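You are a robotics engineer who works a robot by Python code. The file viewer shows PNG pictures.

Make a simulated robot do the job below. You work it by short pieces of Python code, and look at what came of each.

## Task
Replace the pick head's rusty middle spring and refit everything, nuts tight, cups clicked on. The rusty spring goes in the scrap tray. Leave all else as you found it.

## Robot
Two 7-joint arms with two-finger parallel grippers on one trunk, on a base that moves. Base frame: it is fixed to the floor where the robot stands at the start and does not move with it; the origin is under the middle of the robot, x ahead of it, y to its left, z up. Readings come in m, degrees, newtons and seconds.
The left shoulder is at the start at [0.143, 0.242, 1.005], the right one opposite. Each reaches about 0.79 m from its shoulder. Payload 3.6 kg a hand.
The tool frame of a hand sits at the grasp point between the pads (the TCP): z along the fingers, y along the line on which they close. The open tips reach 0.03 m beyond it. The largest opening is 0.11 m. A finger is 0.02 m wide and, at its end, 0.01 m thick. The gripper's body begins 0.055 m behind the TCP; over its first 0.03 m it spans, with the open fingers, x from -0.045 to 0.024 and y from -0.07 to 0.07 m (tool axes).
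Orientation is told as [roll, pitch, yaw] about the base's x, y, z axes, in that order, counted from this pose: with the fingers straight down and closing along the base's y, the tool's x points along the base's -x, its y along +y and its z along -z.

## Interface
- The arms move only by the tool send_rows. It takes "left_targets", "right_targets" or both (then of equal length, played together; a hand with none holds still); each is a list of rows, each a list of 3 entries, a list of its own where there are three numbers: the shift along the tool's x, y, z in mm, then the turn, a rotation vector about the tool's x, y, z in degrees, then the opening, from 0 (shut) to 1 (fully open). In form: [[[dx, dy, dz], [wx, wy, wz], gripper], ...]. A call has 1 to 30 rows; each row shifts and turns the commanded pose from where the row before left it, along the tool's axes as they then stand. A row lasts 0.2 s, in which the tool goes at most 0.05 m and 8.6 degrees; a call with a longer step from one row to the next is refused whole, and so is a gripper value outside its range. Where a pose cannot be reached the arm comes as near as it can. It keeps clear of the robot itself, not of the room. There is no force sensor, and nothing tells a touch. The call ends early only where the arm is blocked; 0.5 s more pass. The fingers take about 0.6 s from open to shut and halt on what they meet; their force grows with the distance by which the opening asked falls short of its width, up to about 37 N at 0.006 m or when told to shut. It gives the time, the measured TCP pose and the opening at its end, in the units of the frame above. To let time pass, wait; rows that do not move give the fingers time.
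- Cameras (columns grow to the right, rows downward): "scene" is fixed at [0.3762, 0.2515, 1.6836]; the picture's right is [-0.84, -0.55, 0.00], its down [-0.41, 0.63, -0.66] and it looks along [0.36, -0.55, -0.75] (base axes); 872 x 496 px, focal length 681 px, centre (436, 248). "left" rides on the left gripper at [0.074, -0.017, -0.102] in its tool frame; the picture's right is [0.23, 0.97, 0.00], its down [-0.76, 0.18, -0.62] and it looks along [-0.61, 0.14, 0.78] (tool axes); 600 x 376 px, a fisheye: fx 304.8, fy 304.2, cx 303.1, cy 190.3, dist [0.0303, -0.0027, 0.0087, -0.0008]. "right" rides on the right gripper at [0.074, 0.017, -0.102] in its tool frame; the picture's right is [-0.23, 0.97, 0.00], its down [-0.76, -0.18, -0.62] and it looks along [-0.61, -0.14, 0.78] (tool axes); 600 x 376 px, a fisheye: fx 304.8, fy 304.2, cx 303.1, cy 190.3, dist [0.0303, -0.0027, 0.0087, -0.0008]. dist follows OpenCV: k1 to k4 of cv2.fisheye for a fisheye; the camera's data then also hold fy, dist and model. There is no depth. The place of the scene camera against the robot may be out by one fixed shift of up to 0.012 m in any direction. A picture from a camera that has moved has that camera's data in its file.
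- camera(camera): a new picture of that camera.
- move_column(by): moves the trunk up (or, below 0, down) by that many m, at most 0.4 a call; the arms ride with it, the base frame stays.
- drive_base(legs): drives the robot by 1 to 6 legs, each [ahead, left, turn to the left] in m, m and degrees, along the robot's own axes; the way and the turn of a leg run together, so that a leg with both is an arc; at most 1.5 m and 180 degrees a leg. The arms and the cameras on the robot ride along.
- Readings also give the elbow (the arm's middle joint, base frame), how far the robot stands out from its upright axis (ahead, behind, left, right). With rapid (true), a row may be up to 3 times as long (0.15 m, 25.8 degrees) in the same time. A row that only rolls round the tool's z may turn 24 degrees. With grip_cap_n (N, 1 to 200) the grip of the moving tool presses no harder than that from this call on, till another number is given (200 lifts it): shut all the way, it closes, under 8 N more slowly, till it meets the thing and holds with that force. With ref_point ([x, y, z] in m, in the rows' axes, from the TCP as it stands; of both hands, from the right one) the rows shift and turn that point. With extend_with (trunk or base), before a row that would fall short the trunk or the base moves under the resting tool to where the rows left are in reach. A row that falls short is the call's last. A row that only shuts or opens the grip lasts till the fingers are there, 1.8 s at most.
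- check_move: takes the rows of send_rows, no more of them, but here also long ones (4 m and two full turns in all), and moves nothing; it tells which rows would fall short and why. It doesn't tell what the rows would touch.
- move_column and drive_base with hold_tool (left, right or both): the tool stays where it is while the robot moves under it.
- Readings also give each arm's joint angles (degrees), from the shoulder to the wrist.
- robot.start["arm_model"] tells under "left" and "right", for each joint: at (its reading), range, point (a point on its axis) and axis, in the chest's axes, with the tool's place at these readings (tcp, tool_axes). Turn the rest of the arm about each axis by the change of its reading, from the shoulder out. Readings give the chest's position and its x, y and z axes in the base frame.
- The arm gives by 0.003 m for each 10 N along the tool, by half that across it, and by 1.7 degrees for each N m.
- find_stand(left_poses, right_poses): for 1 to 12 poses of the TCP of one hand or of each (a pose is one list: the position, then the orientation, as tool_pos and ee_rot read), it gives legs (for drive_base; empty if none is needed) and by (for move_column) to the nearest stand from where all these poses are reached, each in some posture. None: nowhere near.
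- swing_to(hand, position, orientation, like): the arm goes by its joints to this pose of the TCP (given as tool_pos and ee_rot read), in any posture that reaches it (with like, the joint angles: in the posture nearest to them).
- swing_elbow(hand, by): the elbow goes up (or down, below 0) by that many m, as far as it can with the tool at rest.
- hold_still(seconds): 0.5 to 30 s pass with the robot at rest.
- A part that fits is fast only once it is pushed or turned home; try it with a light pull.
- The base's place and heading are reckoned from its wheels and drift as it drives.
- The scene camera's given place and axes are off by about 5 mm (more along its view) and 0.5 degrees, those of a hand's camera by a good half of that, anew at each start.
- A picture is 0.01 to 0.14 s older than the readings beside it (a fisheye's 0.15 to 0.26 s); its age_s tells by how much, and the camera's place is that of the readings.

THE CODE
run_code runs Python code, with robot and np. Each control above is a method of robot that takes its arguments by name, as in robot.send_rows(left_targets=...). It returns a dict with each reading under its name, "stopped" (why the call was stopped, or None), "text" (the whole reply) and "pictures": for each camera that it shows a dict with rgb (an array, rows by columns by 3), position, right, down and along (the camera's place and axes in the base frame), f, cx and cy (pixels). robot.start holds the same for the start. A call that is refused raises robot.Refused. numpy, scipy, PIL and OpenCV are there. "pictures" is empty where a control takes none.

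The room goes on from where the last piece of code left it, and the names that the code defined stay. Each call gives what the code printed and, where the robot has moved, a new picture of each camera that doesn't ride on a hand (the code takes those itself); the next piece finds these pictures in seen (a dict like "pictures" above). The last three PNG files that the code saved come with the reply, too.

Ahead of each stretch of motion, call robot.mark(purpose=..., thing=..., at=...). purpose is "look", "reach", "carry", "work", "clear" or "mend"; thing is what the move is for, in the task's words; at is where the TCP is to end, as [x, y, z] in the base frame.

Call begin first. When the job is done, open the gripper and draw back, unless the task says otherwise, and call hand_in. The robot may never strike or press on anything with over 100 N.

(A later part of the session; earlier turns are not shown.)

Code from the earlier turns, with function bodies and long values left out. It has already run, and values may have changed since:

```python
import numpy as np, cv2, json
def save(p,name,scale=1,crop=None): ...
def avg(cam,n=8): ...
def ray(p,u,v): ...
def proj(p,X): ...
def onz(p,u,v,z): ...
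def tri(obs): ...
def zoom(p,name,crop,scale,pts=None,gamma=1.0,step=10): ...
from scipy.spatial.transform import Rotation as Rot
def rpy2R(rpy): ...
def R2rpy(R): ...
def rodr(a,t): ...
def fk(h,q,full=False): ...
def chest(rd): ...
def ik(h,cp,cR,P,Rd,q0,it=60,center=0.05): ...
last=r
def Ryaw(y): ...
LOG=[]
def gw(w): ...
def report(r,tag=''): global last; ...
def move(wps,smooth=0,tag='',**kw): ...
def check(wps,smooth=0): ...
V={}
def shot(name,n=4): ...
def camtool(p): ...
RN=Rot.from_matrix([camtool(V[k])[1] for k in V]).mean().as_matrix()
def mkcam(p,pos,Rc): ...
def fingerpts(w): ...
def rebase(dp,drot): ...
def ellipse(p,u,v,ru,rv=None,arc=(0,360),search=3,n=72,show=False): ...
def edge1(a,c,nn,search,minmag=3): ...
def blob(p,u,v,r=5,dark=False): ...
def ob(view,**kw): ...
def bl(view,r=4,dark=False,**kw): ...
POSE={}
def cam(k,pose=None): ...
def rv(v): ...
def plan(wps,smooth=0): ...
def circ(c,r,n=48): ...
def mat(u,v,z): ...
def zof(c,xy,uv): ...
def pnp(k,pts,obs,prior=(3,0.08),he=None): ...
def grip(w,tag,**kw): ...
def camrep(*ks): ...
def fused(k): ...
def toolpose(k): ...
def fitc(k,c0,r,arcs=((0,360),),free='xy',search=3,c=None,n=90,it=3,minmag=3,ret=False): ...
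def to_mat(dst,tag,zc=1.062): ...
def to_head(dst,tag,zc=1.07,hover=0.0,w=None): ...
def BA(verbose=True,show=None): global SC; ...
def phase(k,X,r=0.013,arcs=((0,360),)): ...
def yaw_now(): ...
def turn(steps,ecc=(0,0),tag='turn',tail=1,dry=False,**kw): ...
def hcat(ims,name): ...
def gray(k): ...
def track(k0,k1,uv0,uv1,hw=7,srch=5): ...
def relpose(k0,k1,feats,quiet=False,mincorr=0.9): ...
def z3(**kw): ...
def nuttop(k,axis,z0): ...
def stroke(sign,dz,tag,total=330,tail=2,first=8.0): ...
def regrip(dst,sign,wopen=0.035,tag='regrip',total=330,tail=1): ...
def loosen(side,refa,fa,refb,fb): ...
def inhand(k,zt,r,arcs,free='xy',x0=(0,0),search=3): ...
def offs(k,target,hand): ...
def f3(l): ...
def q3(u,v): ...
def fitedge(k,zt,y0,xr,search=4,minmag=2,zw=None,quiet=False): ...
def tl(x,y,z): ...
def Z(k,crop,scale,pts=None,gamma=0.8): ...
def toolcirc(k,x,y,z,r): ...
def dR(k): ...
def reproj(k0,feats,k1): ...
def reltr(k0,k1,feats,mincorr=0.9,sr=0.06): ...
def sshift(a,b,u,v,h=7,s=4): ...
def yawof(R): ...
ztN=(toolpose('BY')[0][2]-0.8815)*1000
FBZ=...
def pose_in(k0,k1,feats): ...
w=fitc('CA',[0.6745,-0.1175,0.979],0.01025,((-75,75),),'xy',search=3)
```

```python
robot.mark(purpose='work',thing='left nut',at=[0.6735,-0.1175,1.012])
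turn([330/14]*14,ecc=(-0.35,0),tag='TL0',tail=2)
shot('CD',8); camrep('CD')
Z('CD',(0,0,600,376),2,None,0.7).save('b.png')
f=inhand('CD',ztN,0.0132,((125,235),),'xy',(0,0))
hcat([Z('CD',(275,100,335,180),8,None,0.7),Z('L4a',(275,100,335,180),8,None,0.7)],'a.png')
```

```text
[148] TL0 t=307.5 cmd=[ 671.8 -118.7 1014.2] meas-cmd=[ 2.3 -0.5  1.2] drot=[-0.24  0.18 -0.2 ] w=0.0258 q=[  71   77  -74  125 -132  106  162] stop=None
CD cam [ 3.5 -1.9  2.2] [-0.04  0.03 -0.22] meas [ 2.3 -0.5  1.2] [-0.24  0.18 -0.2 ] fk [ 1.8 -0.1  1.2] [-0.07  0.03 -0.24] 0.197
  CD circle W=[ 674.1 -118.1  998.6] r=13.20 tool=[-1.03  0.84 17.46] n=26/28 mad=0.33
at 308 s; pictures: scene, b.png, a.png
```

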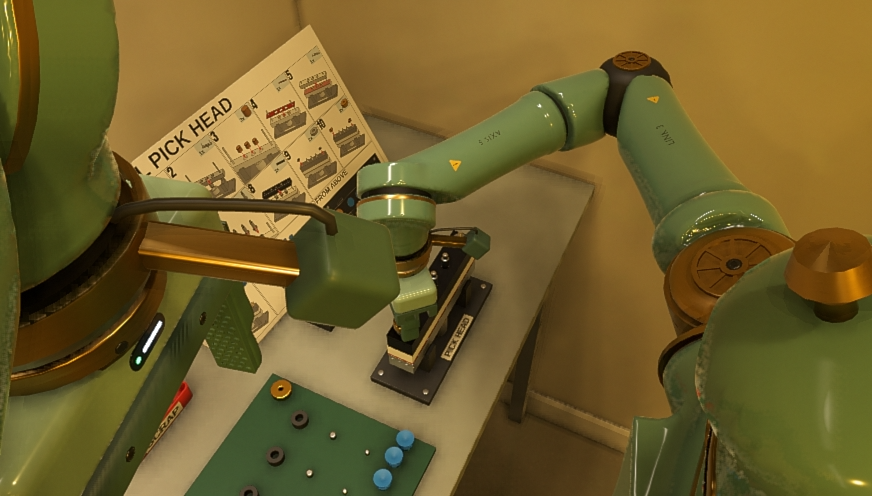

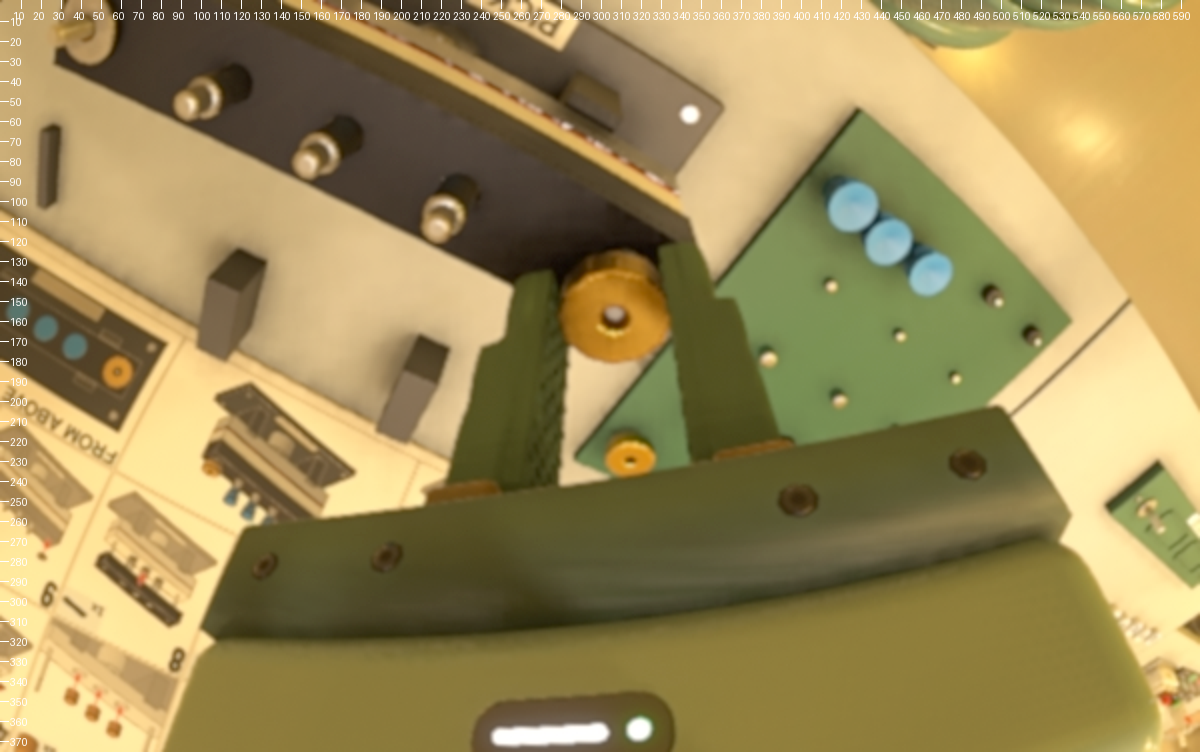

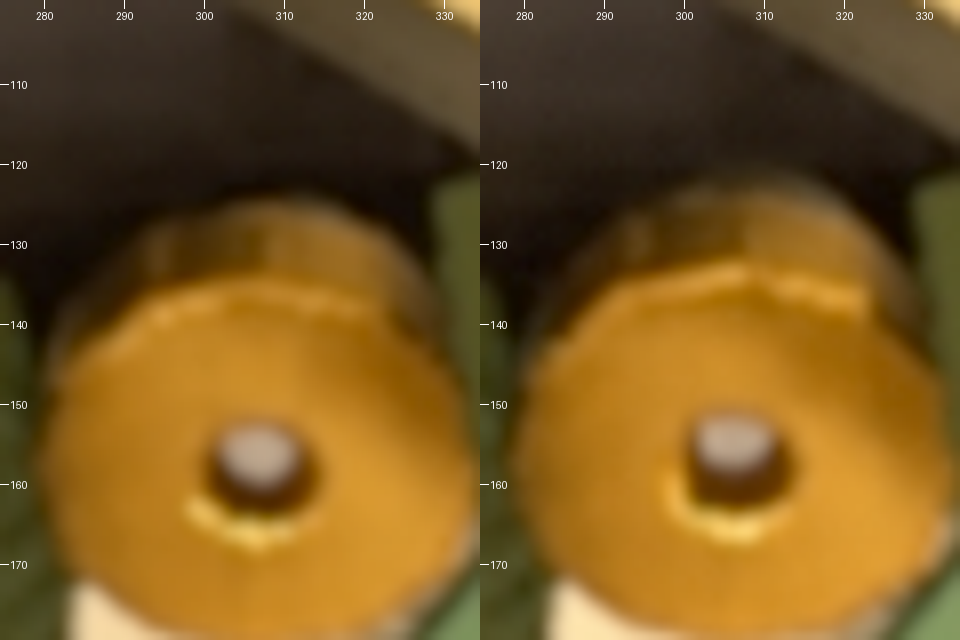

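```python
FCD=[(344,56,0.8726),(360,52,.871),(270,12,.872),(295,38,.91),(429,55,.866),(426,102,.8886),(443,121,.8886),(465,136,.8886),(415,142,.873),(449,167,.873),(477,188,.873),(383,178,.8755),(419,199,.8755),(534,160,.866),(288,227,.866),(121,127,.892),(112,178,.866),(212,170,.892),(198,219,.866),(25,64,.873),(22,101,.873),(58,185,.90),(124,193,.885)]
for k in ['L4a','L3a','L2a','L1a','K2']:
    d=reltr('CD',k,FCD); T=toolpose('CD')[0]+d
    P=(T,toolpose(k)[1]); old=POSE.get(k); POSE[k]=P
    f=fitc(k,[0.674,-0.118,0.9938+0.00092*['K2','L1a','L2a','L3a','L4a'].index(k)],0.0132,((-60,60),(130,230)),'xyr',search=2)
    h=fitc(k,f['X'],0.0032,((0,360),),'xyr',search=2)
    if old is None: POSE.pop(k)
    else: POSE[k]=old
print(toolpose('CD')[0]*1000, toolpose('CC')[0]*1000)
```

```text
L4a-CD: n=22 rms=0.08 dT=[-0.01  1.3  -0.62] dR=[-0.04 -0.09  0.  ]
  L4a circle W=[ 673.9 -117.9  997.5] r=13.78 tool=[ 0.01  0.37 17.92] n=51/55 mad=0.22
  L4a circle W=[ 674.2 -117.9  997.5] r=3.42 tool=[-0.16  0.23 17.92] n=90/90 mad=0.18
  L3a-CD: n=22 rms=0.11 dT=[-0.07  0.87 -1.73] dR=[ 0.21 -0.06 -0.01]
  L3a circle W=[ 674.7 -117.9  996.6] r=13.66 tool=[-0.82 -0.02 17.73] n=53/55 mad=0.24
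  L3a circle W=[ 674.6 -117.6  996.6] r=3.42 tool=[-0.94  0.24 17.73] n=90/90 mad=0.10
  L2a-CD: n=22 rms=0.13 dT=[ 0.02  1.51 -2.79] dR=[-0.12  0.12  0.13]
  L2a circle W=[ 674.1 -117.7  995.6] r=13.81 tool=[-0.13  0.19 17.59] n=51/55 mad=0.23
  L2a circle W=[ 674.5 -117.4  995.6] r=3.26 tool=[-0.62  0.16 17.58] n=87/90 mad=0.28
  L1a-CD: n=22 rms=0.14 dT=[-0.66  1.07 -4.36] dR=[-0.09 -0.25  0.03]
  L1a circle W=[ 673.8 -117.5  994.7] r=13.75 tool=[-0.87  0.41 16.93] n=50/55 mad=0.28
  L1a circle W=[ 674.  -117.8  994.7] r=3.64 tool=[-0.71  0.1  16.93] n=71/90 mad=0.05
  K2-CD: n=22 rms=0.15 dT=[ 0.56  2.16 -3.87] dR=[-0.19  0.08  0.23]
  K2 circle W=[ 674.2 -117.9  993.8] r=13.70 tool=[ 0.78  0.1  18.35] n=50/55 mad=0.23
  K2 circle W=[ 674.4 -117.8  993.8] r=1.97 tool=[ 0.62  0.03 18.35] n=90/90 mad=0.04
[ 674.2007 -119.4267 1016.0166] [ 673.0333 -117.5848 1017.1864]
at 308 s; pictures: none, as the robot has not moved
```

```python
def bore(k):
    h=inhand(k,17.5,0.0032,((100,260),),'xy',(-0.4,0.1),search=3); return h
ks=['K2','L1a','L2a','L3a','L4a','CD']
hcat([Z(k,(295,145,319,172),9,None,0.9) for k in ks],'a.png')
ks=['K4','L1b','L2b','L3b','CC','CB']
hcat([Z(k,(295,145,319,172),9,None,0.6) for k in ks],'b.png')
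```

```text
at 308 s; pictures: a.png, b.png
```

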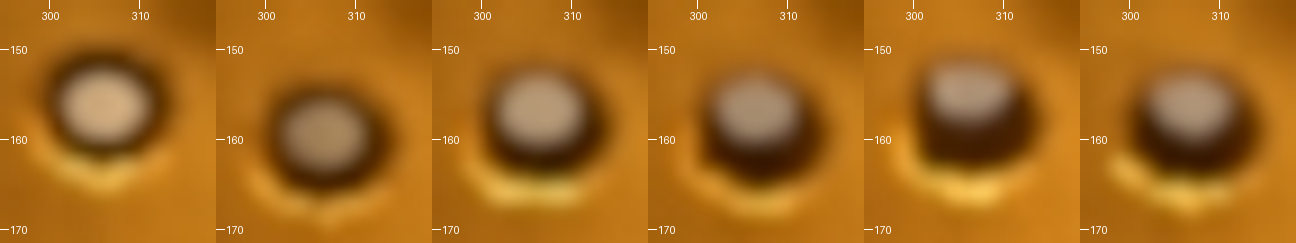

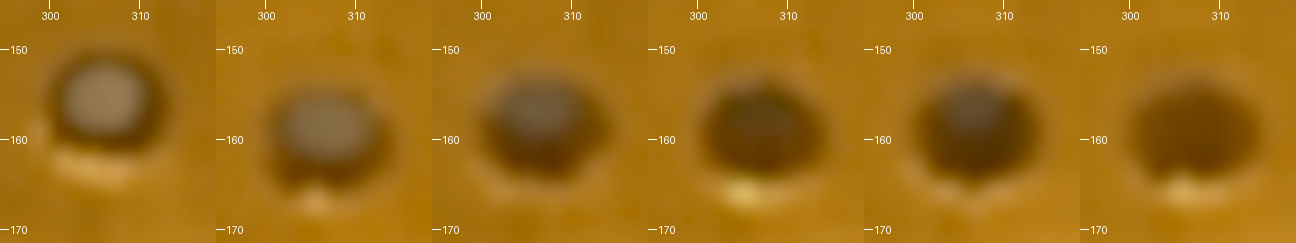

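```python
axL=np.array([0.6723,-0.1188])
regrip(np.r_[axL,1.0147],-1,0.035,'TL1 rewind')
grip(0.016,'TL1 grip')
shot('CE',6); relpose('BZ','CE',FBZ)
f=inhand('CE',17.6,0.0132,((125,235),),'xy',(0,0))
stroke(+1,-0.0008,'TL1')
shot('CF',6); relpose('CD','CF',FCD)
hcat([Z(k,(295,145,319,172),9,None,0.9) for k in ['L2a','L3a','CD','CF']]+[Z('CF',(270,115,345,185),4,None,0.8)],'a.png')
```

```text
[149] TL1 rewind t=311.6 cmd=[ 672.3 -118.8 1014.7] meas-cmd=[3.  1.5 0.7] drot=[-0.02 -0.22 -0.2 ] w=0.0353 q=[  93   78  -98  125 -127   98 -163] stop=None
[150] TL1 grip t=312.2 cmd=[ 672.3 -118.8 1014.7] meas-cmd=[ 1.7  0.9 -1.6] drot=[-0.06 -0.13 -0.2 ] w=0.0262 q=[  93   78  -98  125 -127   98 -163] stop=None
   shift in tool axes mm [ 1.43 -0.07  2.3 ] cam [0.67 0.49 1.2 ]
  CE vs BZ: n=21/21 rms=0.17 T=[ 673.87 -117.15 1014.26] T-cmd=[ 1.57  1.65 -0.44] sd=[0.14 0.12 0.08]
  CE circle W=[ 675.3 -116.8  996.7] r=13.20 tool=[-1.43 -0.18 17.6 ] n=28/28 mad=0.21
[151] TL1 t=315.8 cmd=[ 672.3 -118.8 1013.9] meas-cmd=[ 2.8  0.4 -1.5] drot=[ 0.06  0.08 -0.2 ] w=0.0262 q=[  70   77  -73  125 -132  105  163] stop=None
  CF vs CD: n=22/23 rms=0.11 T=[ 674.44 -118.6  1013.17] T-cmd=[ 2.14  0.2  -0.73] sd=[0.13 0.13 0.11]
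at 316 s; pictures: scene, a.png
```

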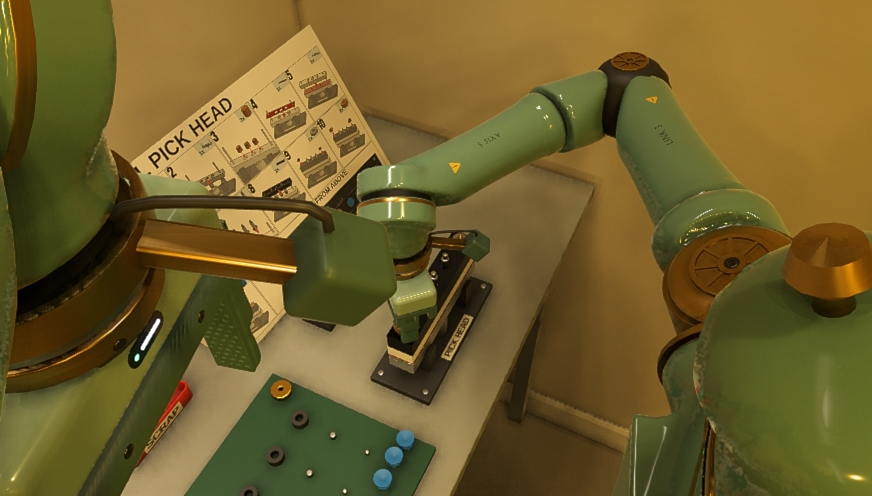

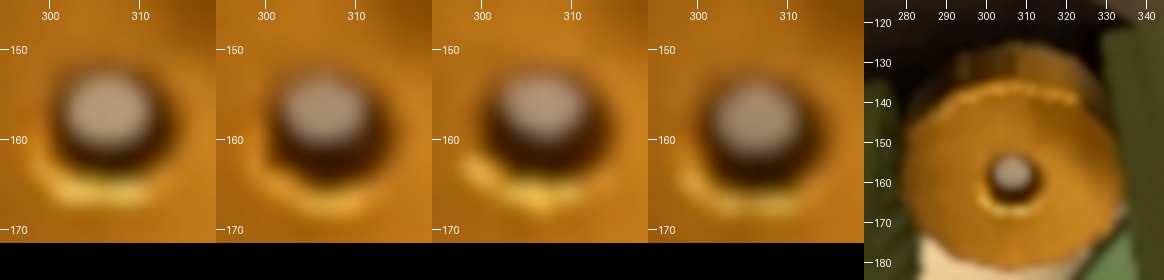

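```python
regrip(np.r_[axL,1.0141],-1,0.035,'TL2 rewind')
grip(0.016,'TL2 grip')
shot('CG',6); relpose('BZ','CG',FBZ)
stroke(+1,-0.0008,'TL2')
shot('CH',6); relpose('CD','CH',FCD)
hcat([Z(k,(295,145,319,172),9,None,0.9) for k in ['L1a','L2a','CF','CH']]+[Z('CH',(270,115,345,185),4,None,0.8)],'a.png')
```

```text
[152] TL2 rewind t=319.8 cmd=[ 672.3 -118.8 1014.1] meas-cmd=[3.1 0.5 0.4] drot=[-0.09 -0.04  0.2 ] w=0.0353 q=[  93   77  -99  125 -126   98 -164] stop=None
[153] TL2 grip t=320.3 cmd=[ 672.3 -118.8 1014.1] meas-cmd=[3.1 1.  0.1] drot=[-0.09 -0.04  0.2 ] w=0.0261 q=[  93   77  -99  125 -126   98 -163] stop=None
   shift in tool axes mm [-0.19  0.46  0.3 ] cam [-0.19  0.46  0.3 ]
  CG vs BZ: n=20/21 rms=0.17 T=[ 674.81 -116.48 1013.32] T-cmd=[ 2.51  2.32 -0.78] sd=[0.14 0.12 0.08]
[154] TL2 t=323.8 cmd=[ 672.3 -118.8 1013.3] meas-cmd=[ 3.2  1.8 -1.7] drot=[0.06 0.08 0.1 ] w=0.0261 q=[  66   77  -69  125 -133  106  162] stop=None
  CH vs CD: n=21/23 rms=0.09 T=[ 675.44 -117.17 1012.2 ] T-cmd=[ 3.14  1.63 -1.1 ] sd=[0.15 0.12 0.11]
at 324 s; pictures: scene, a.png
```

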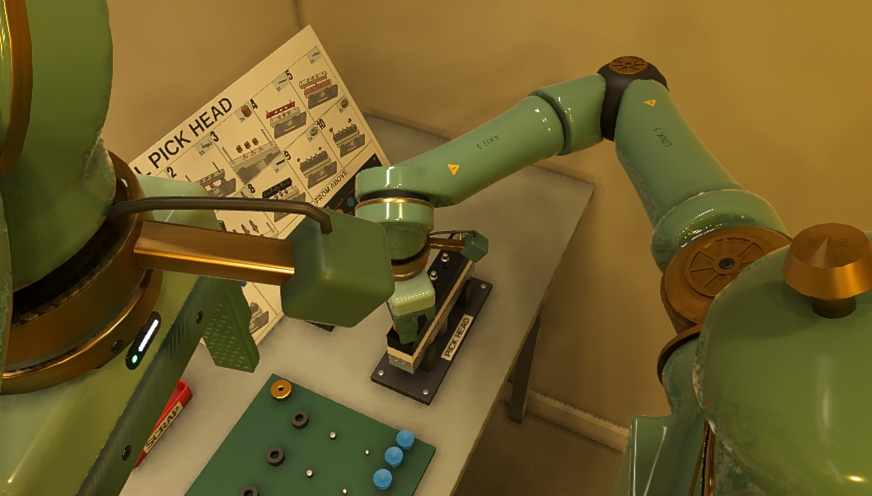

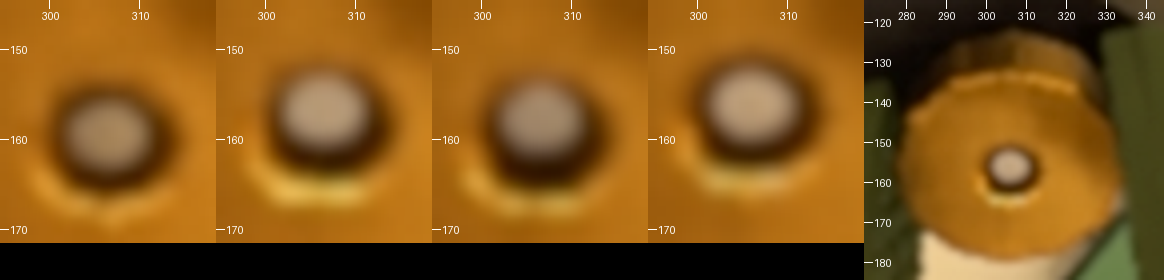

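```python
axL=np.array([0.6719,-0.1192])
regrip(np.r_[axL,1.0132],-1,0.035,'TL3 rewind')
grip(0.016,'TL3 grip')
shot('CI',6); relpose('BZ','CI',FBZ)
f=inhand('CI',17.6,0.0132,((125,235),),'xy',(0,0)); phase('CI',f['X'],0.0132,((-60,60),(120,240)))
stroke(+1,-0.0008,'TL3')
shot('CJ',6); relpose('CD','CJ',FCD); camrep('CJ')
f=inhand('CJ',17.6,0.0132,((125,235),),'xy',(0,0)); phase('CJ',f['X'],0.0132,((-60,60),(120,240)))
hcat([Z(k,(295,145,319,172),9,None,0.9) for k in ['K2','L1a','CH','CJ']]+[Z('CJ',(270,115,345,185),4,None,0.8)],'a.png')
```

```text
[155] TL3 rewind t=327.9 cmd=[ 671.9 -119.2 1013.2] meas-cmd=[ 3.8  1.5 -1.3] drot=[ 0.08 -0.19 -0.  ] w=0.0351 q=[  92   78  -97  125 -127   98 -164] stop=None
[156] TL3 grip t=328.5 cmd=[ 671.9 -119.2 1013.2] meas-cmd=[ 3.4  1.8 -1.4] drot=[ 0.08 -0.19 -0.  ] w=0.0259 q=[  92   78  -97  125 -127   98 -163] stop=None
   shift in tool axes mm [0.26 0.43 0.1 ] cam [0.26 0.43 0.2 ]
  CI vs BZ: n=21/21 rms=0.19 T=[ 674.2  -117.18 1012.78] T-cmd=[ 2.3   2.02 -0.42] sd=[0.13 0.12 0.08]
  CI circle W=[ 674.9 -117.   995.2] r=13.20 tool=[-0.64 -0.08 17.6 ] n=28/28 mad=0.19
  CI circle W=[ 674.3 -117.2  995.2] r=13.66 tool=[-0.07 -0.05 17.6 ] n=120/120 mad=0.21
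   vertex at 8.1 flat normal at 23.1 amp 0.206
[157] TL3 t=332.1 cmd=[ 671.9 -119.2 1012.4] meas-cmd=[ 4.1  1.  -0.2] drot=[-0.08  0.06 -0.1 ] w=0.0259 q=[  68   77  -71  125 -133  105  162] stop=None
  CJ vs CD: n=22/23 rms=0.12 T=[ 675.1  -118.37 1011.68] T-cmd=[ 3.2   0.83 -0.72] sd=[0.14 0.13 0.11]
CJ cam [ 3.6  1.5 -1.7] [-0.12  0.12 -0.09] meas [ 4.1  1.  -0.2] [-0.08  0.06 -0.1 ] fk [ 1.9  1.5 -0.3] [-0.11 -0.12 -0.04] 0.177
  CJ circle W=[ 675.5 -118.   994.1] r=13.20 tool=[-0.65 -0.12 17.6 ] n=21/28 mad=0.18
  CJ circle W=[ 675.  -118.3  994.1] r=13.73 tool=[-0.07  0.05 17.6 ] n=101/120 mad=0.23
   vertex at 8.4 flat normal at 23.4 amp 0.194
at 332 s; pictures: scene, a.png
```

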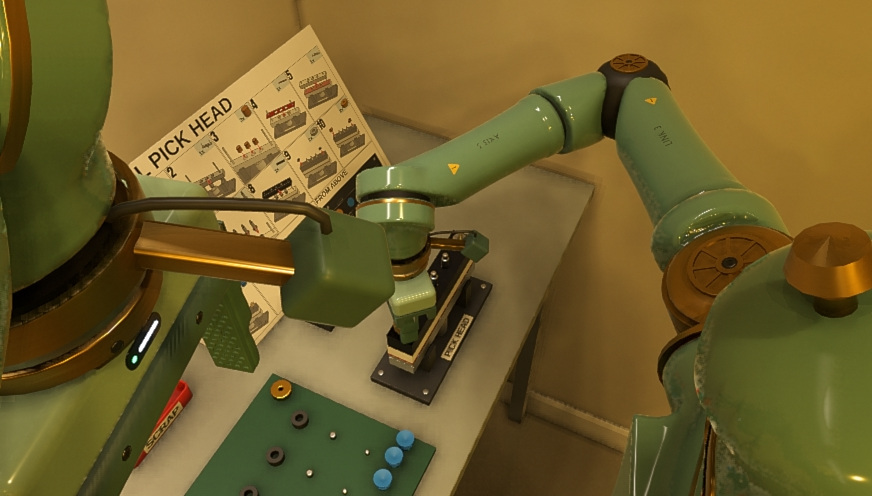

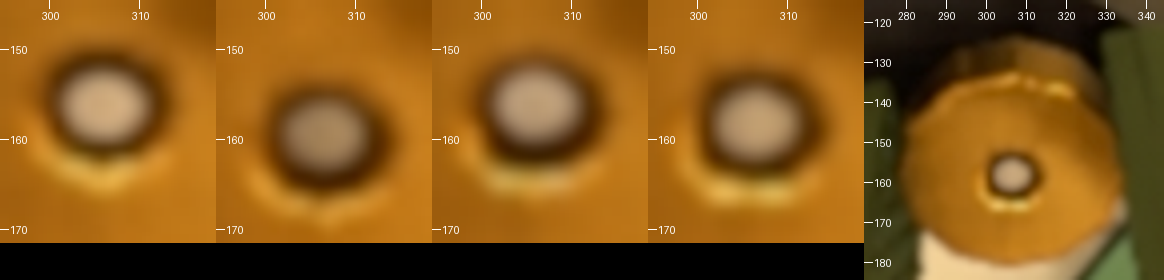

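```python
axL=np.array([0.6717,-0.1192])
regrip(np.r_[axL,1.0122],-1,0.035,'TL4 rewind')
grip(0.016,'TL4 grip')
shot('CK',6); relpose('BZ','CK',FBZ)
def nutstate(k,zt=17.6):
    f=inhand(k,zt,0.0132,((125,235),),'xy',(0,0)); ph=phase(k,f['X'],0.0132,((-60,60),(120,240)))
    l=LOG[V[k]['log']]; yw=yawof(l['cR']); p_=V[k]; Rc=np.array([p_['right'],p_['down'],p_['along']]).T
    lag=np.degrees(Rot.from_matrix(Rc@RN.T@l['cR'].T).as_rotvec())[2]; lag2=np.degrees(Rot.from_matrix(l['mR']@l['cR'].T).as_rotvec())[2]
    print(f"   cmd yaw {yw:.1f}; wrist lag {lag:.2f}/{lag2:.2f}; nut - cmd {((ph-yw+15)%30)-15:.1f}; w={l['w']}")
nutstate('CK')
turn([22.5]*4,tag='TL4a',tail=2)
shot('CL',6); nutstate('CL')
hcat([Z('CL',(270,115,345,185),6,None,0.8)],'a.png')
```

```text
[158] TL4 rewind t=336.0 cmd=[ 671.7 -119.2 1012.2] meas-cmd=[3.9 0.6 0.1] drot=[-0.06 -0.13 -0.1 ] w=0.0353 q=[  91   78  -97  125 -127   98 -164] stop=None
[159] TL4 grip t=336.6 cmd=[ 671.7 -119.2 1012.2] meas-cmd=[ 2.5  1.5 -0.2] drot=[-0.06 -0.13 -0.1 ] w=0.0261 q=[  91   78  -97  125 -127   98 -163] stop=None
   shift in tool axes mm [0.96 1.36 0.3 ] cam [0.2 0.3 0.1]
  CK vs BZ: n=20/21 rms=0.19 T=[ 673.7  -117.49 1011.91] T-cmd=[ 2.    1.71 -0.29] sd=[0.14 0.12 0.09]
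  CK circle W=[ 674.9 -117.1  994.3] r=13.20 tool=[-1.25 -0.06 17.6 ] n=28/28 mad=0.19
  CK circle W=[ 674.4 -117.3  994.3] r=13.69 tool=[-0.65 -0.03 17.6 ] n=120/120 mad=0.19
   vertex at 7.9 flat normal at 22.9 amp 0.179
   cmd yaw 22.1; wrist lag -0.01/-0.10; nut - cmd 0.8; w=0.0261
[160] TL4a t=337.9 cmd=[ 671.7 -119.2 1012.2] meas-cmd=[ 2.9  1.4 -1.1] drot=[-0.13  0.05  0.1 ] w=0.0261 q=[  86   77  -91  125 -128  100  -74] stop=None
  CL circle W=[ 675.8 -119.5  993.7] r=13.20 tool=[-1.75  0.08 17.6 ] n=28/28 mad=0.21
  CL circle W=[ 675.4 -118.8  993.7] r=13.90 tool=[-0.94 -0.05 17.6 ] n=120/120 mad=0.23
   vertex at 7.6 flat normal at 22.6 amp 0.201
   cmd yaw -67.9; wrist lag -0.06/0.10; nut - cmd 0.5; w=0.0261
at 338 s; pictures: scene, a.png
```

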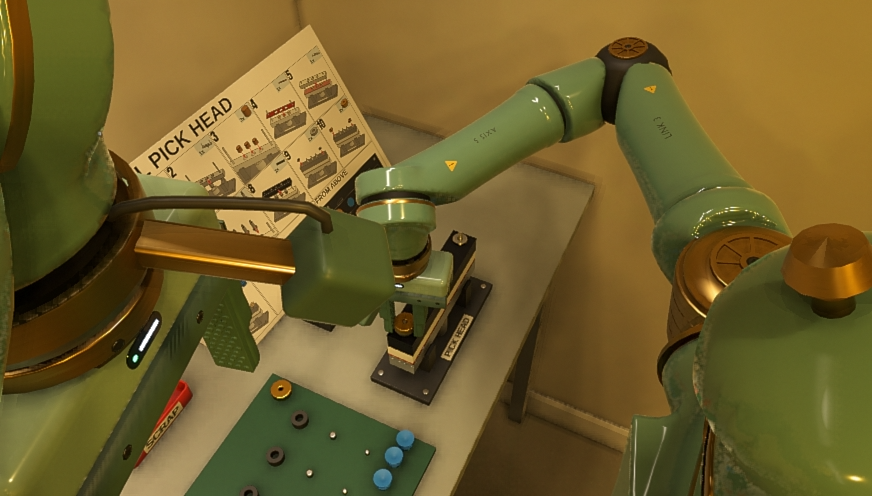

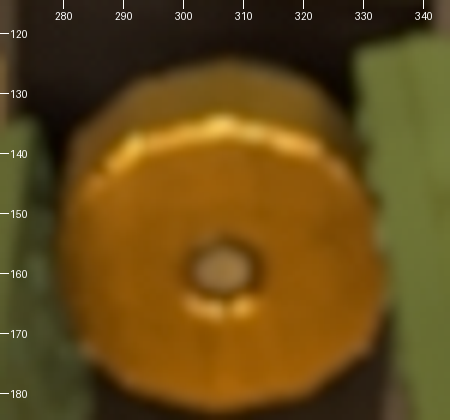

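```python
def lagnow():
    l=LOG[-1]; return np.degrees(Rot.from_matrix(l['mR']@l['cR'].T).as_rotvec())[2]
tot=90
for i in range(6):
    turn([20],tag='TL4b',tail=1); tot+=20
    if lagnow()>0.45 or last['right_gripper_width']>0.0266: break
print('total',tot)
shot('CM',6); nutstate('CM')
hcat([Z('CM',(270,115,345,185),6,None,0.8)],'a.png')
```

```text
[161] TL4b t=338.6 cmd=[ 671.7 -119.2 1012.2] meas-cmd=[ 3.1  1.4 -1.2] drot=[ 0.  -0.   0.2] w=0.0261 q=[  84   78  -89  125 -129  100  -55] stop=None
[162] TL4b t=339.1 cmd=[ 671.7 -119.2 1012.2] meas-cmd=[ 3.2  1.3 -1.2] drot=[-0.1   0.03  0.1 ] w=0.0261 q=[  82   77  -87  125 -129  101  -35] stop=None
[163] TL4b t=339.9 cmd=[ 671.7 -119.2 1012.2] meas-cmd=[ 3.1  1.1 -1.2] drot=[ 0.02 -0.14  0.5 ] w=0.0261 q=[  80   78  -85  125 -130  101  -16] stop=None
total 150
  CM circle W=[ 674.6 -119.5  993.3] r=13.20 tool=[-1.39  0.45 17.6 ] n=27/28 mad=0.26
  CM circle W=[ 674.2 -119.7  993.3] r=12.96 tool=[-1.74  0.24 17.6 ] n=114/120 mad=0.29
   vertex at 6.7 flat normal at 21.7 amp 0.152
   cmd yaw -127.9; wrist lag 0.40/0.50; nut - cmd -0.4; w=0.0261
at 340 s; pictures: scene, a.png
```

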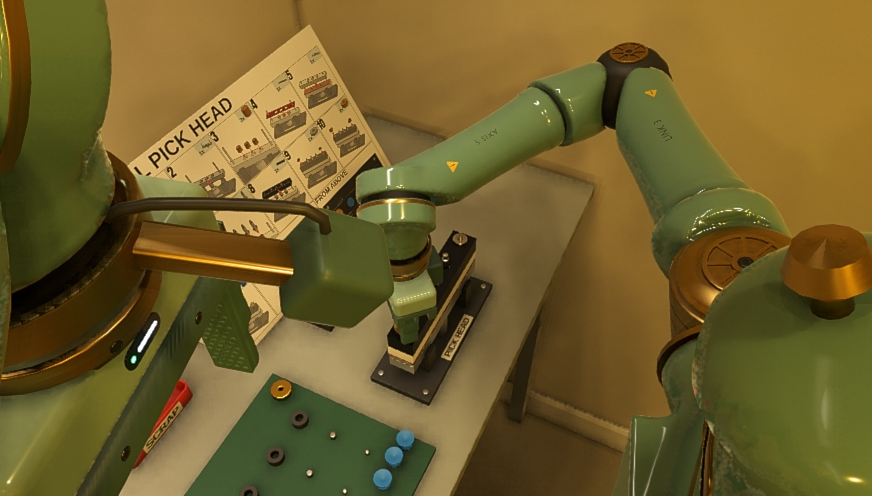

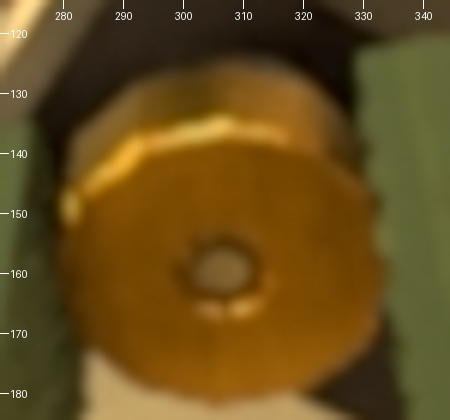

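```python
for i in range(2):
    turn([10],tag='TL4c',tail=1); tot+=10
    shot('CN%d'%i,6); nutstate('CN%d'%i)
    if lagnow()>1.3 or last['right_gripper_width']>0.0265: break
print('total',tot)
hcat([Z(k,(270,115,345,185),6,None,0.8) for k in ['CM','CN0','CN1'] if k in V],'a.png')
```

```text
[164] TL4c t=340.4 cmd=[ 671.7 -119.2 1012.2] meas-cmd=[ 1.7  1.6 -1.1] drot=[-0.01 -0.14  0.6 ] w=0.0262 q=[  79   78  -84  125 -130  102   -6] stop=None
  CN0 circle W=[ 672.7 -118.7  993.4] r=13.20 tool=[-1.25  0.36 17.6 ] n=27/28 mad=0.28
  CN0 circle W=[ 672.3 -118.5  993.4] r=12.95 tool=[-1.47 -0.03 17.6 ] n=114/120 mad=0.25
   vertex at 29.2 flat normal at 14.2 amp 0.139
   cmd yaw -137.9; wrist lag 0.58/0.60; nut - cmd 2.1; w=0.0262
[165] TL4c t=340.9 cmd=[ 671.7 -119.2 1012.2] meas-cmd=[ 2.1  1.5 -1.1] drot=[ 0.05 -0.08  0.9 ] w=0.0265 q=[  78   77  -83  125 -130  102    4] stop=None
  CN1 circle W=[ 673.8 -118.2  993.6] r=13.20 tool=[-0.74 -0.14 17.6 ] n=28/28 mad=0.21
  CN1 circle W=[ 674.4 -117.8  993.6] r=13.83 tool=[-0.02 -0.15 17.6 ] n=106/120 mad=0.24
   vertex at 21.9 flat normal at 6.9 amp 0.2
   cmd yaw -147.9; wrist lag 0.80/0.90; nut - cmd 4.8; w=0.0265
total 170
at 341 s; pictures: scene, a.png
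```

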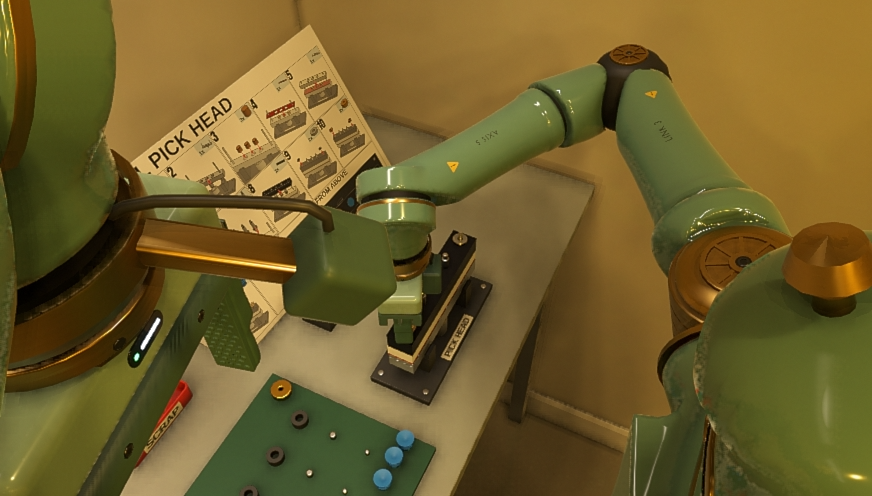

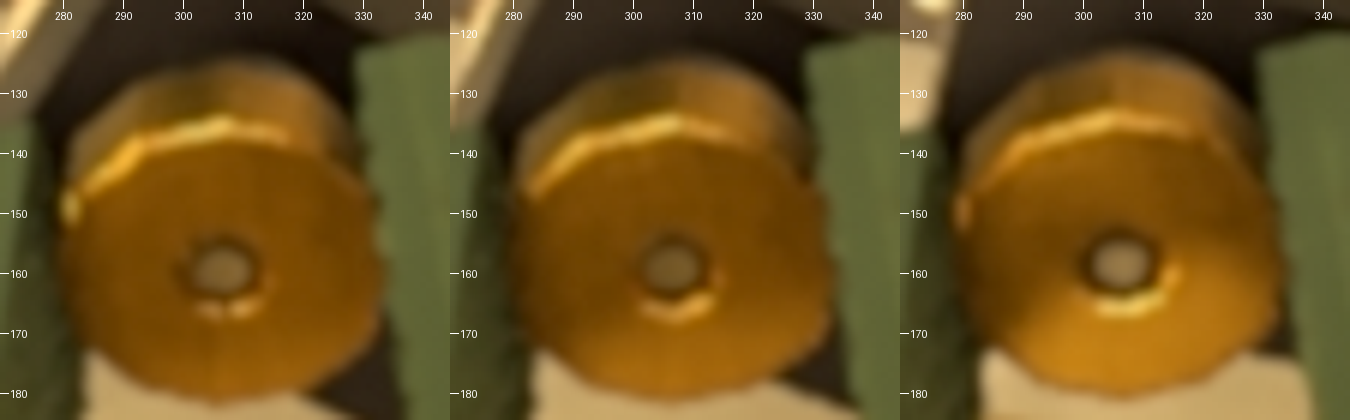

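```python
turn([10],tag='TL4d',tail=1); tot+=10
shot('CO',6); nutstate('CO')
print('total',tot)
hcat([Z(k,(270,115,345,185),6,None,0.8) for k in ['CN1','CO'] if k in V],'a.png')
```

```text
[166] TL4d t=341.6 cmd=[ 671.7 -119.2 1012.2] meas-cmd=[ 1.5  0.8 -0.7] drot=[-0.2 -0.3  0.3] w=0.0267 q=[  81   78  -86  125 -130  101   15] stop=None
  CO circle W=[ 673.9 -118.3  993.2] r=13.20 tool=[ 0.18 -0.22 17.6 ] n=26/28 mad=0.14
  CO circle W=[ 674.5 -118.2  993.2] r=13.80 tool=[ 0.86 -0.14 17.6 ] n=112/120 mad=0.20
   vertex at 22.2 flat normal at 7.2 amp 0.083
   cmd yaw -157.9; wrist lag 0.26/0.30; nut - cmd -14.9; w=0.0267
total 180
at 342 s; pictures: scene, a.png
```

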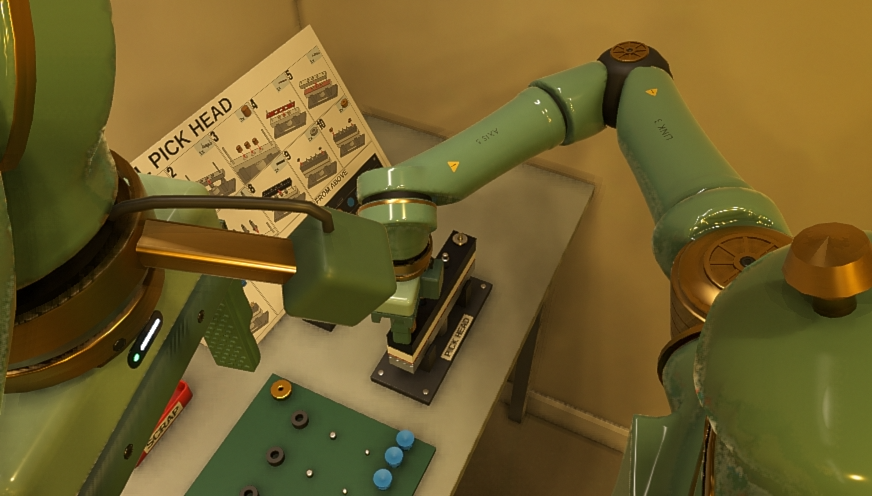

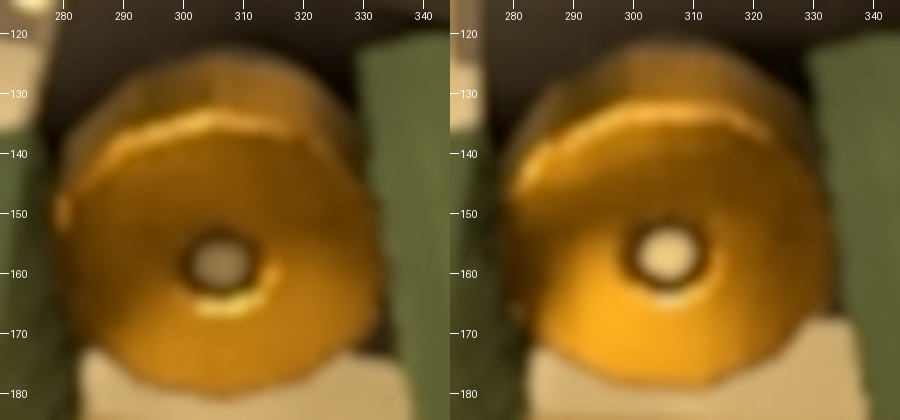

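```python
turn([12,10],tag='TL4e',tail=1); tot+=22
shot('CP',6); nutstate('CP')
print('total',tot)
hcat([Z(k,(270,115,345,185),6,None,0.8) for k in ['CO','CP'] if k in V],'a.png')
```

```text
[167] TL4e t=342.3 cmd=[ 671.7 -119.2 1012.2] meas-cmd=[ 2.3  1.2 -1.1] drot=[ 0.  -0.   0.8] w=0.0262 q=[  79   78  -84  125 -130  102   36] stop=None
  CP circle W=[ 674.  -118.6  993.8] r=13.20 tool=[ 0.16 -0.09 17.6 ] n=28/28 mad=0.21
  CP circle W=[ 673.9 -118.6  993.8] r=13.13 tool=[ 0.07 -0.14 17.6 ] n=103/120 mad=0.23
   vertex at 18.9 flat normal at 3.9 amp 0.13
   cmd yaw -179.9; wrist lag 0.88/0.80; nut - cmd 3.8; w=0.0262
total 202
at 342 s; pictures: scene, a.png
```

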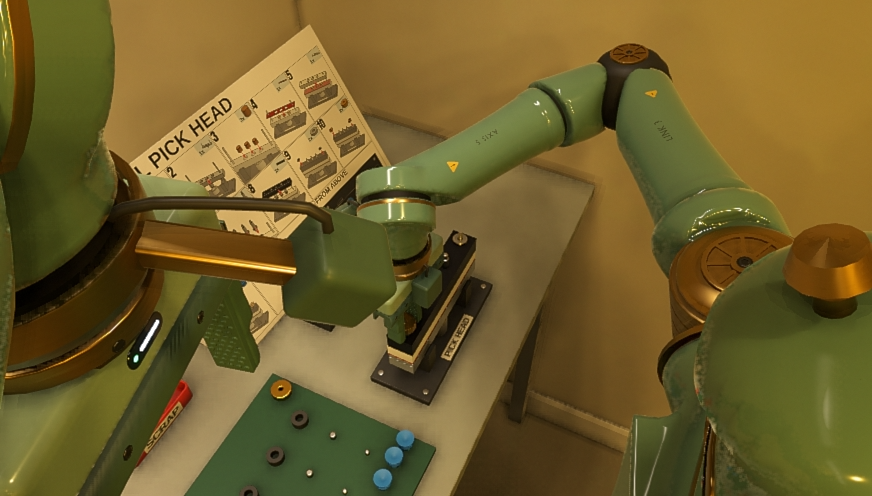

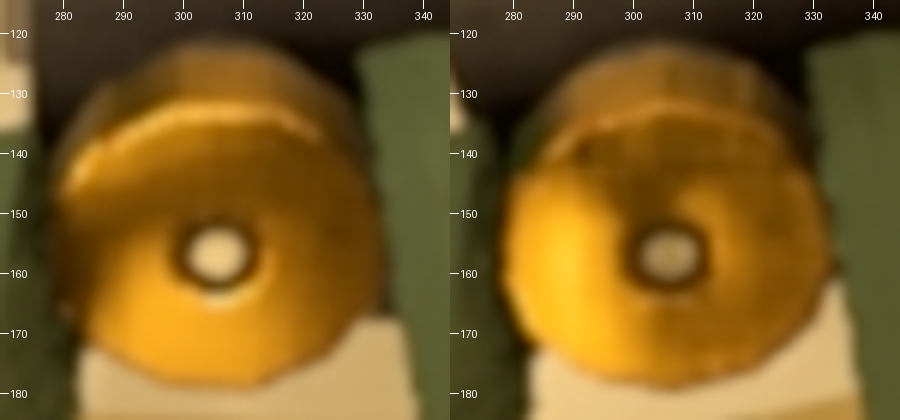

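```python
c=cam('BW')
for uv in [(584,92),(560,165),(533,250)]: print(onz(c,uv[0],uv[1],0.8645))
print(onz(cam('U'),489,187,0.8645))
f=fitc('BW',onz(c,509,94,0.8815),0.0132,((0,360),),'xy',search=3)
phase('T2',np.array([0.7996,-0.002,0.8815]),0.0132,((70,290),))
```

```text
[ 0.8794 -0.003   0.8645]
[ 0.8811 -0.0651  0.8645]
[ 0.9012 -0.1713  0.8645]
[ 0.9036 -0.4231  0.8645]
  BW circle W=[798.7  -1.  881.5] r=13.20 tool=[  7.4  116.35  33.33] n=88/90 mad=0.43
  T2 circle W=[799.4  -1.7 881.5] r=13.62 tool=[ 1.08  0.26 16.19] n=110/110 mad=0.17
   vertex at 22.8 flat normal at 7.8 amp 0.121
at 342 s; pictures: none, as the robot has not moved
```

```python
robot.mark(purpose='clear',thing='left nut',at=[0.674,-0.118,1.04])
move([dict(w=0.036,n=1),dict(d=[0,0,0.018],n=1)],0,'nutL2 release')
robot.mark(purpose='reach',thing='right nut',at=[0.7994,-0.0017,0.899])
p=np.array([0.7968,-0.0020,0.900])
wps=[dict(p=[0.678,-0.114,1.048],yaw=-171.9,n=1),dict(p=[0.73,-0.06,1.04],yaw=-138,n=4),dict(p=[0.785,-0.012,0.995],yaw=-104.5,n=4),dict(p=p+[0,0,0.04],yaw=-82.8,n=3),dict(p=p+[0,0,0.017],n=2),dict(n=2)]
move(wps,1,'nutR2 hover')
shot('CQ',8); camrep('CQ')
f=fitc('CQ',[0.7994,-0.0017,0.8815],0.0132,((70,290),),'xy',search=5)
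h=fitc('CQ',f['X'],0.0032,((0,360),),'xy',search=2)
phase('CQ',f['X'],0.0132,((70,290),))
Z('CQ',(0,0,600,376),2,np.r_[f['uv'],h['uv']],0.7).save('b.png')
```

```text
[168] nutL2 release t=343.3 cmd=[ 671.7 -119.2 1030.2] meas-cmd=[ 4.2  1.2 -0.6] drot=[ 0.  -0.  -0.3] w=0.0362 q=[  81   78  -82  126 -129  105   35] stop=None
[169] nutR2 hover t=346.8 cmd=[796.8  -2.  917. ] meas-cmd=[ 0.5  0.5 -0.8] drot=[ 0.11 -0.09 -0.1 ] w=0.0362 q=[  80   44  -94   82 -125   88  -62] stop=None
CQ cam [ 2.5  1.  -2.1] [ 0.14 -0.05 -0.08] meas [ 0.5  0.5 -0.8] [ 0.11 -0.09 -0.1 ] fk [ 1.2 -0.6 -0.1] [ 0.1  -0.13 -0.12] 0.191
  CQ circle W=[798.4  -2.1 881.5] r=13.20 tool=[-1.5   0.39 34.15] n=54/55 mad=0.41
  CQ circle W=[798.5  -1.8 881.5] r=3.20 tool=[-1.18  0.54 34.15] n=90/90 mad=0.26
  CQ circle W=[798.6  -1.7 881.5] r=13.61 tool=[-1.15  0.68 34.15] n=108/110 mad=0.28
   vertex at 25.7 flat normal at 10.7 amp 0.044
at 347 s; pictures: scene, b.png
```

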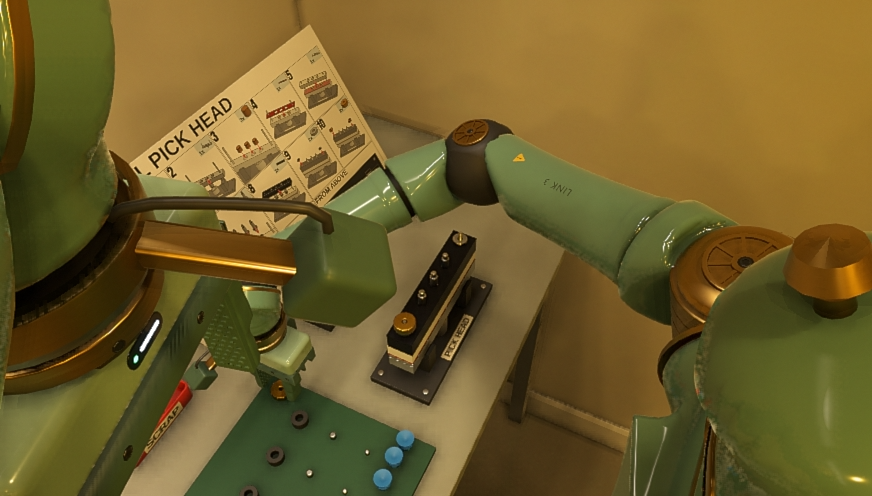

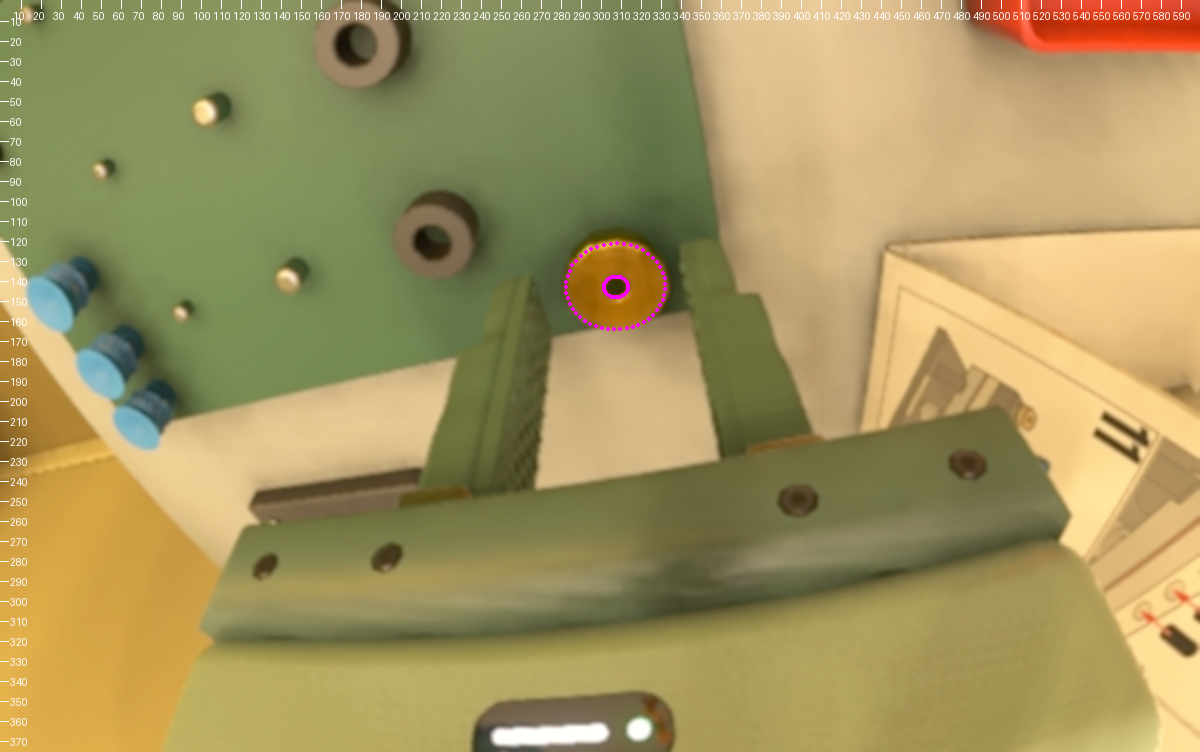

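```python
move([dict(p=[0.7973,-0.0030,0.9004],n=3),dict(n=1)],0,'nutR2 pre')
grip(0.016,'nutR2 grip')
shot('CR',6); camrep('CR')
FCQ=[(216,119,.8785),(178,22,.8785),(103,55,.8755),(144,139,.8755),(51,85,.873),(91,155,.873),(24,150,.8886),(49,185,.8886),(68,214,.8886),(444,123,.8645),(516,22,.90),(349,55,.866),(150,193,.866),(127,250,.871)]
relpose('CQ','CR',FCQ)
ztN=(toolpose('CR')[0][2]-0.8815)*1000; print(ztN)
f=inhand('CR',ztN,0.0132,((125,235),),'xy',(0,0)); h=inhand('CR',ztN,0.0032,((0,360),),'xy',(0,0),search=2)
hcat([Z(k,(270,115,345,185),6,None,0.8) for k in ['CR','BY']],'a.png')
```

```text
[170] nutR2 pre t=347.7 cmd=[797.3  -3.  900.4] meas-cmd=[ 0.6 -0.6  0.8] drot=[ 0.11 -0.09 -0.2 ] w=0.0362 q=[  78   43  -94   81 -126   86  -62] stop=None
[171] nutR2 grip t=348.3 cmd=[797.3  -3.  900.4] meas-cmd=[ 1.6  1.1 -0.5] drot=[ 0.11 -0.09 -0.2 ] w=0.0262 q=[  78   43  -94   81 -126   86  -62] stop=None
   shift in tool axes mm [1.56 1.21 1.3 ] cam [0.54 1.28 0.3 ]
CR cam [ 2.8  0.6 -1. ] [ 0.14 -0.09 -0.21] meas [ 1.6  1.1 -0.5] [ 0.11 -0.09 -0.2 ] fk [ 0.3 -0.3  0.8] [ 0.07 -0.13 -0.17] 0.191
  CR vs CQ: n=13/14 rms=0.20 T=[797.34  -1.78 900.4 ] T-cmd=[0.04 1.22 0.  ] sd=[0.07 0.07 0.08]
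18.901284562418574
  CR circle W=[797.3  -2.1 881.5] r=13.20 tool=[-0.42 -0.16 18.9 ] n=26/28 mad=0.29
  CR circle W=[797.5  -1.8 881.5] r=3.20 tool=[-0.17  0.11 18.9 ] n=90/90 mad=0.17
at 348 s; pictures: scene, a.png
```

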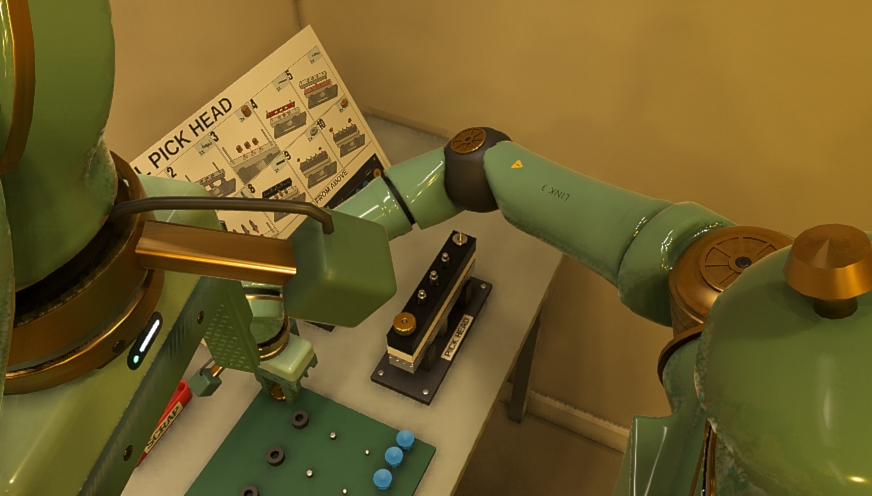

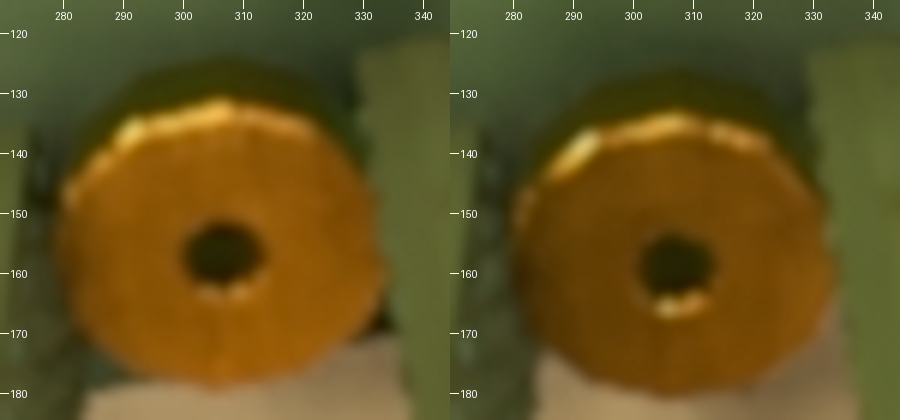

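```python
robot.mark(purpose='carry',thing='right nut',at=[0.695,-0.281,1.017])
ax=np.array([0.6926,-0.2815])
wps=[dict(d=[0,0,0.02],n=1),dict(d=[-0.004,-0.004,0.04],n=1),dict(p=[0.765,-0.09,1.035],yaw=-57.5,n=3),dict(p=[0.725,-0.21,1.055],yaw=-32,n=3),dict(p=np.r_[ax,1.05],yaw=-10,n=3),dict(p=np.r_[ax,1.041],yaw=-7.9,n=1),dict(p=np.r_[ax,1.0315],n=2),dict(n=3)]
check(wps,1)
move(wps,1,'nutR2 over')
shot('CS',8); camrep('CS')
f=inhand('CS',ztN,0.0132,((125,235),),'xy',(0,0)); h=inhand('CS',ztN,0.0032,((0,360),),'xy',(0,0),search=2)
w=fitc('CS',[0.695,-0.2815,0.979],0.01025,((-80,80),),'xy',search=4)
Z('CS',(0,0,600,376),2,None,0.7).save('b.png')
hcat([Z('CS',(265,90,345,185),7,w['uv'],0.7),Z('R4b',(265,90,345,185),7,None,0.7)],'a.png')
```

```text
18 every row is in reach
[172] nutR2 over t=352.0 cmd=[ 692.6 -281.5 1031.5] meas-cmd=[ 2.6 -0.4 -1.4] drot=[-0.09  0.11  0.  ] w=0.0262 q=[  99   98 -100  113 -125  102 -168] stop=None
CS cam [ 4.9 -0.5 -2.2] [-0.05  0.02  0.06] meas [ 2.6 -0.4 -1.4] [-0.09  0.11  0.  ] fk [ 2.1  0.1 -0. ] [-0.02  0.02 -0.04] 0.19
  CS circle W=[ 696.4 -281.6 1010.9] r=13.20 tool=[-0.52 -0.03 18.9 ] n=28/28 mad=0.19
  CS circle W=[ 696.5 -281.2 1010.9] r=3.20 tool=[-0.6   0.36 18.9 ] n=90/90 mad=0.30
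  CS circle W=[ 694.6 -281.5  979. ] r=10.25 tool=[ 1.25 -0.21 50.8 ] n=40/40 mad=0.11
at 352 s; pictures: scene, b.png, a.png
```

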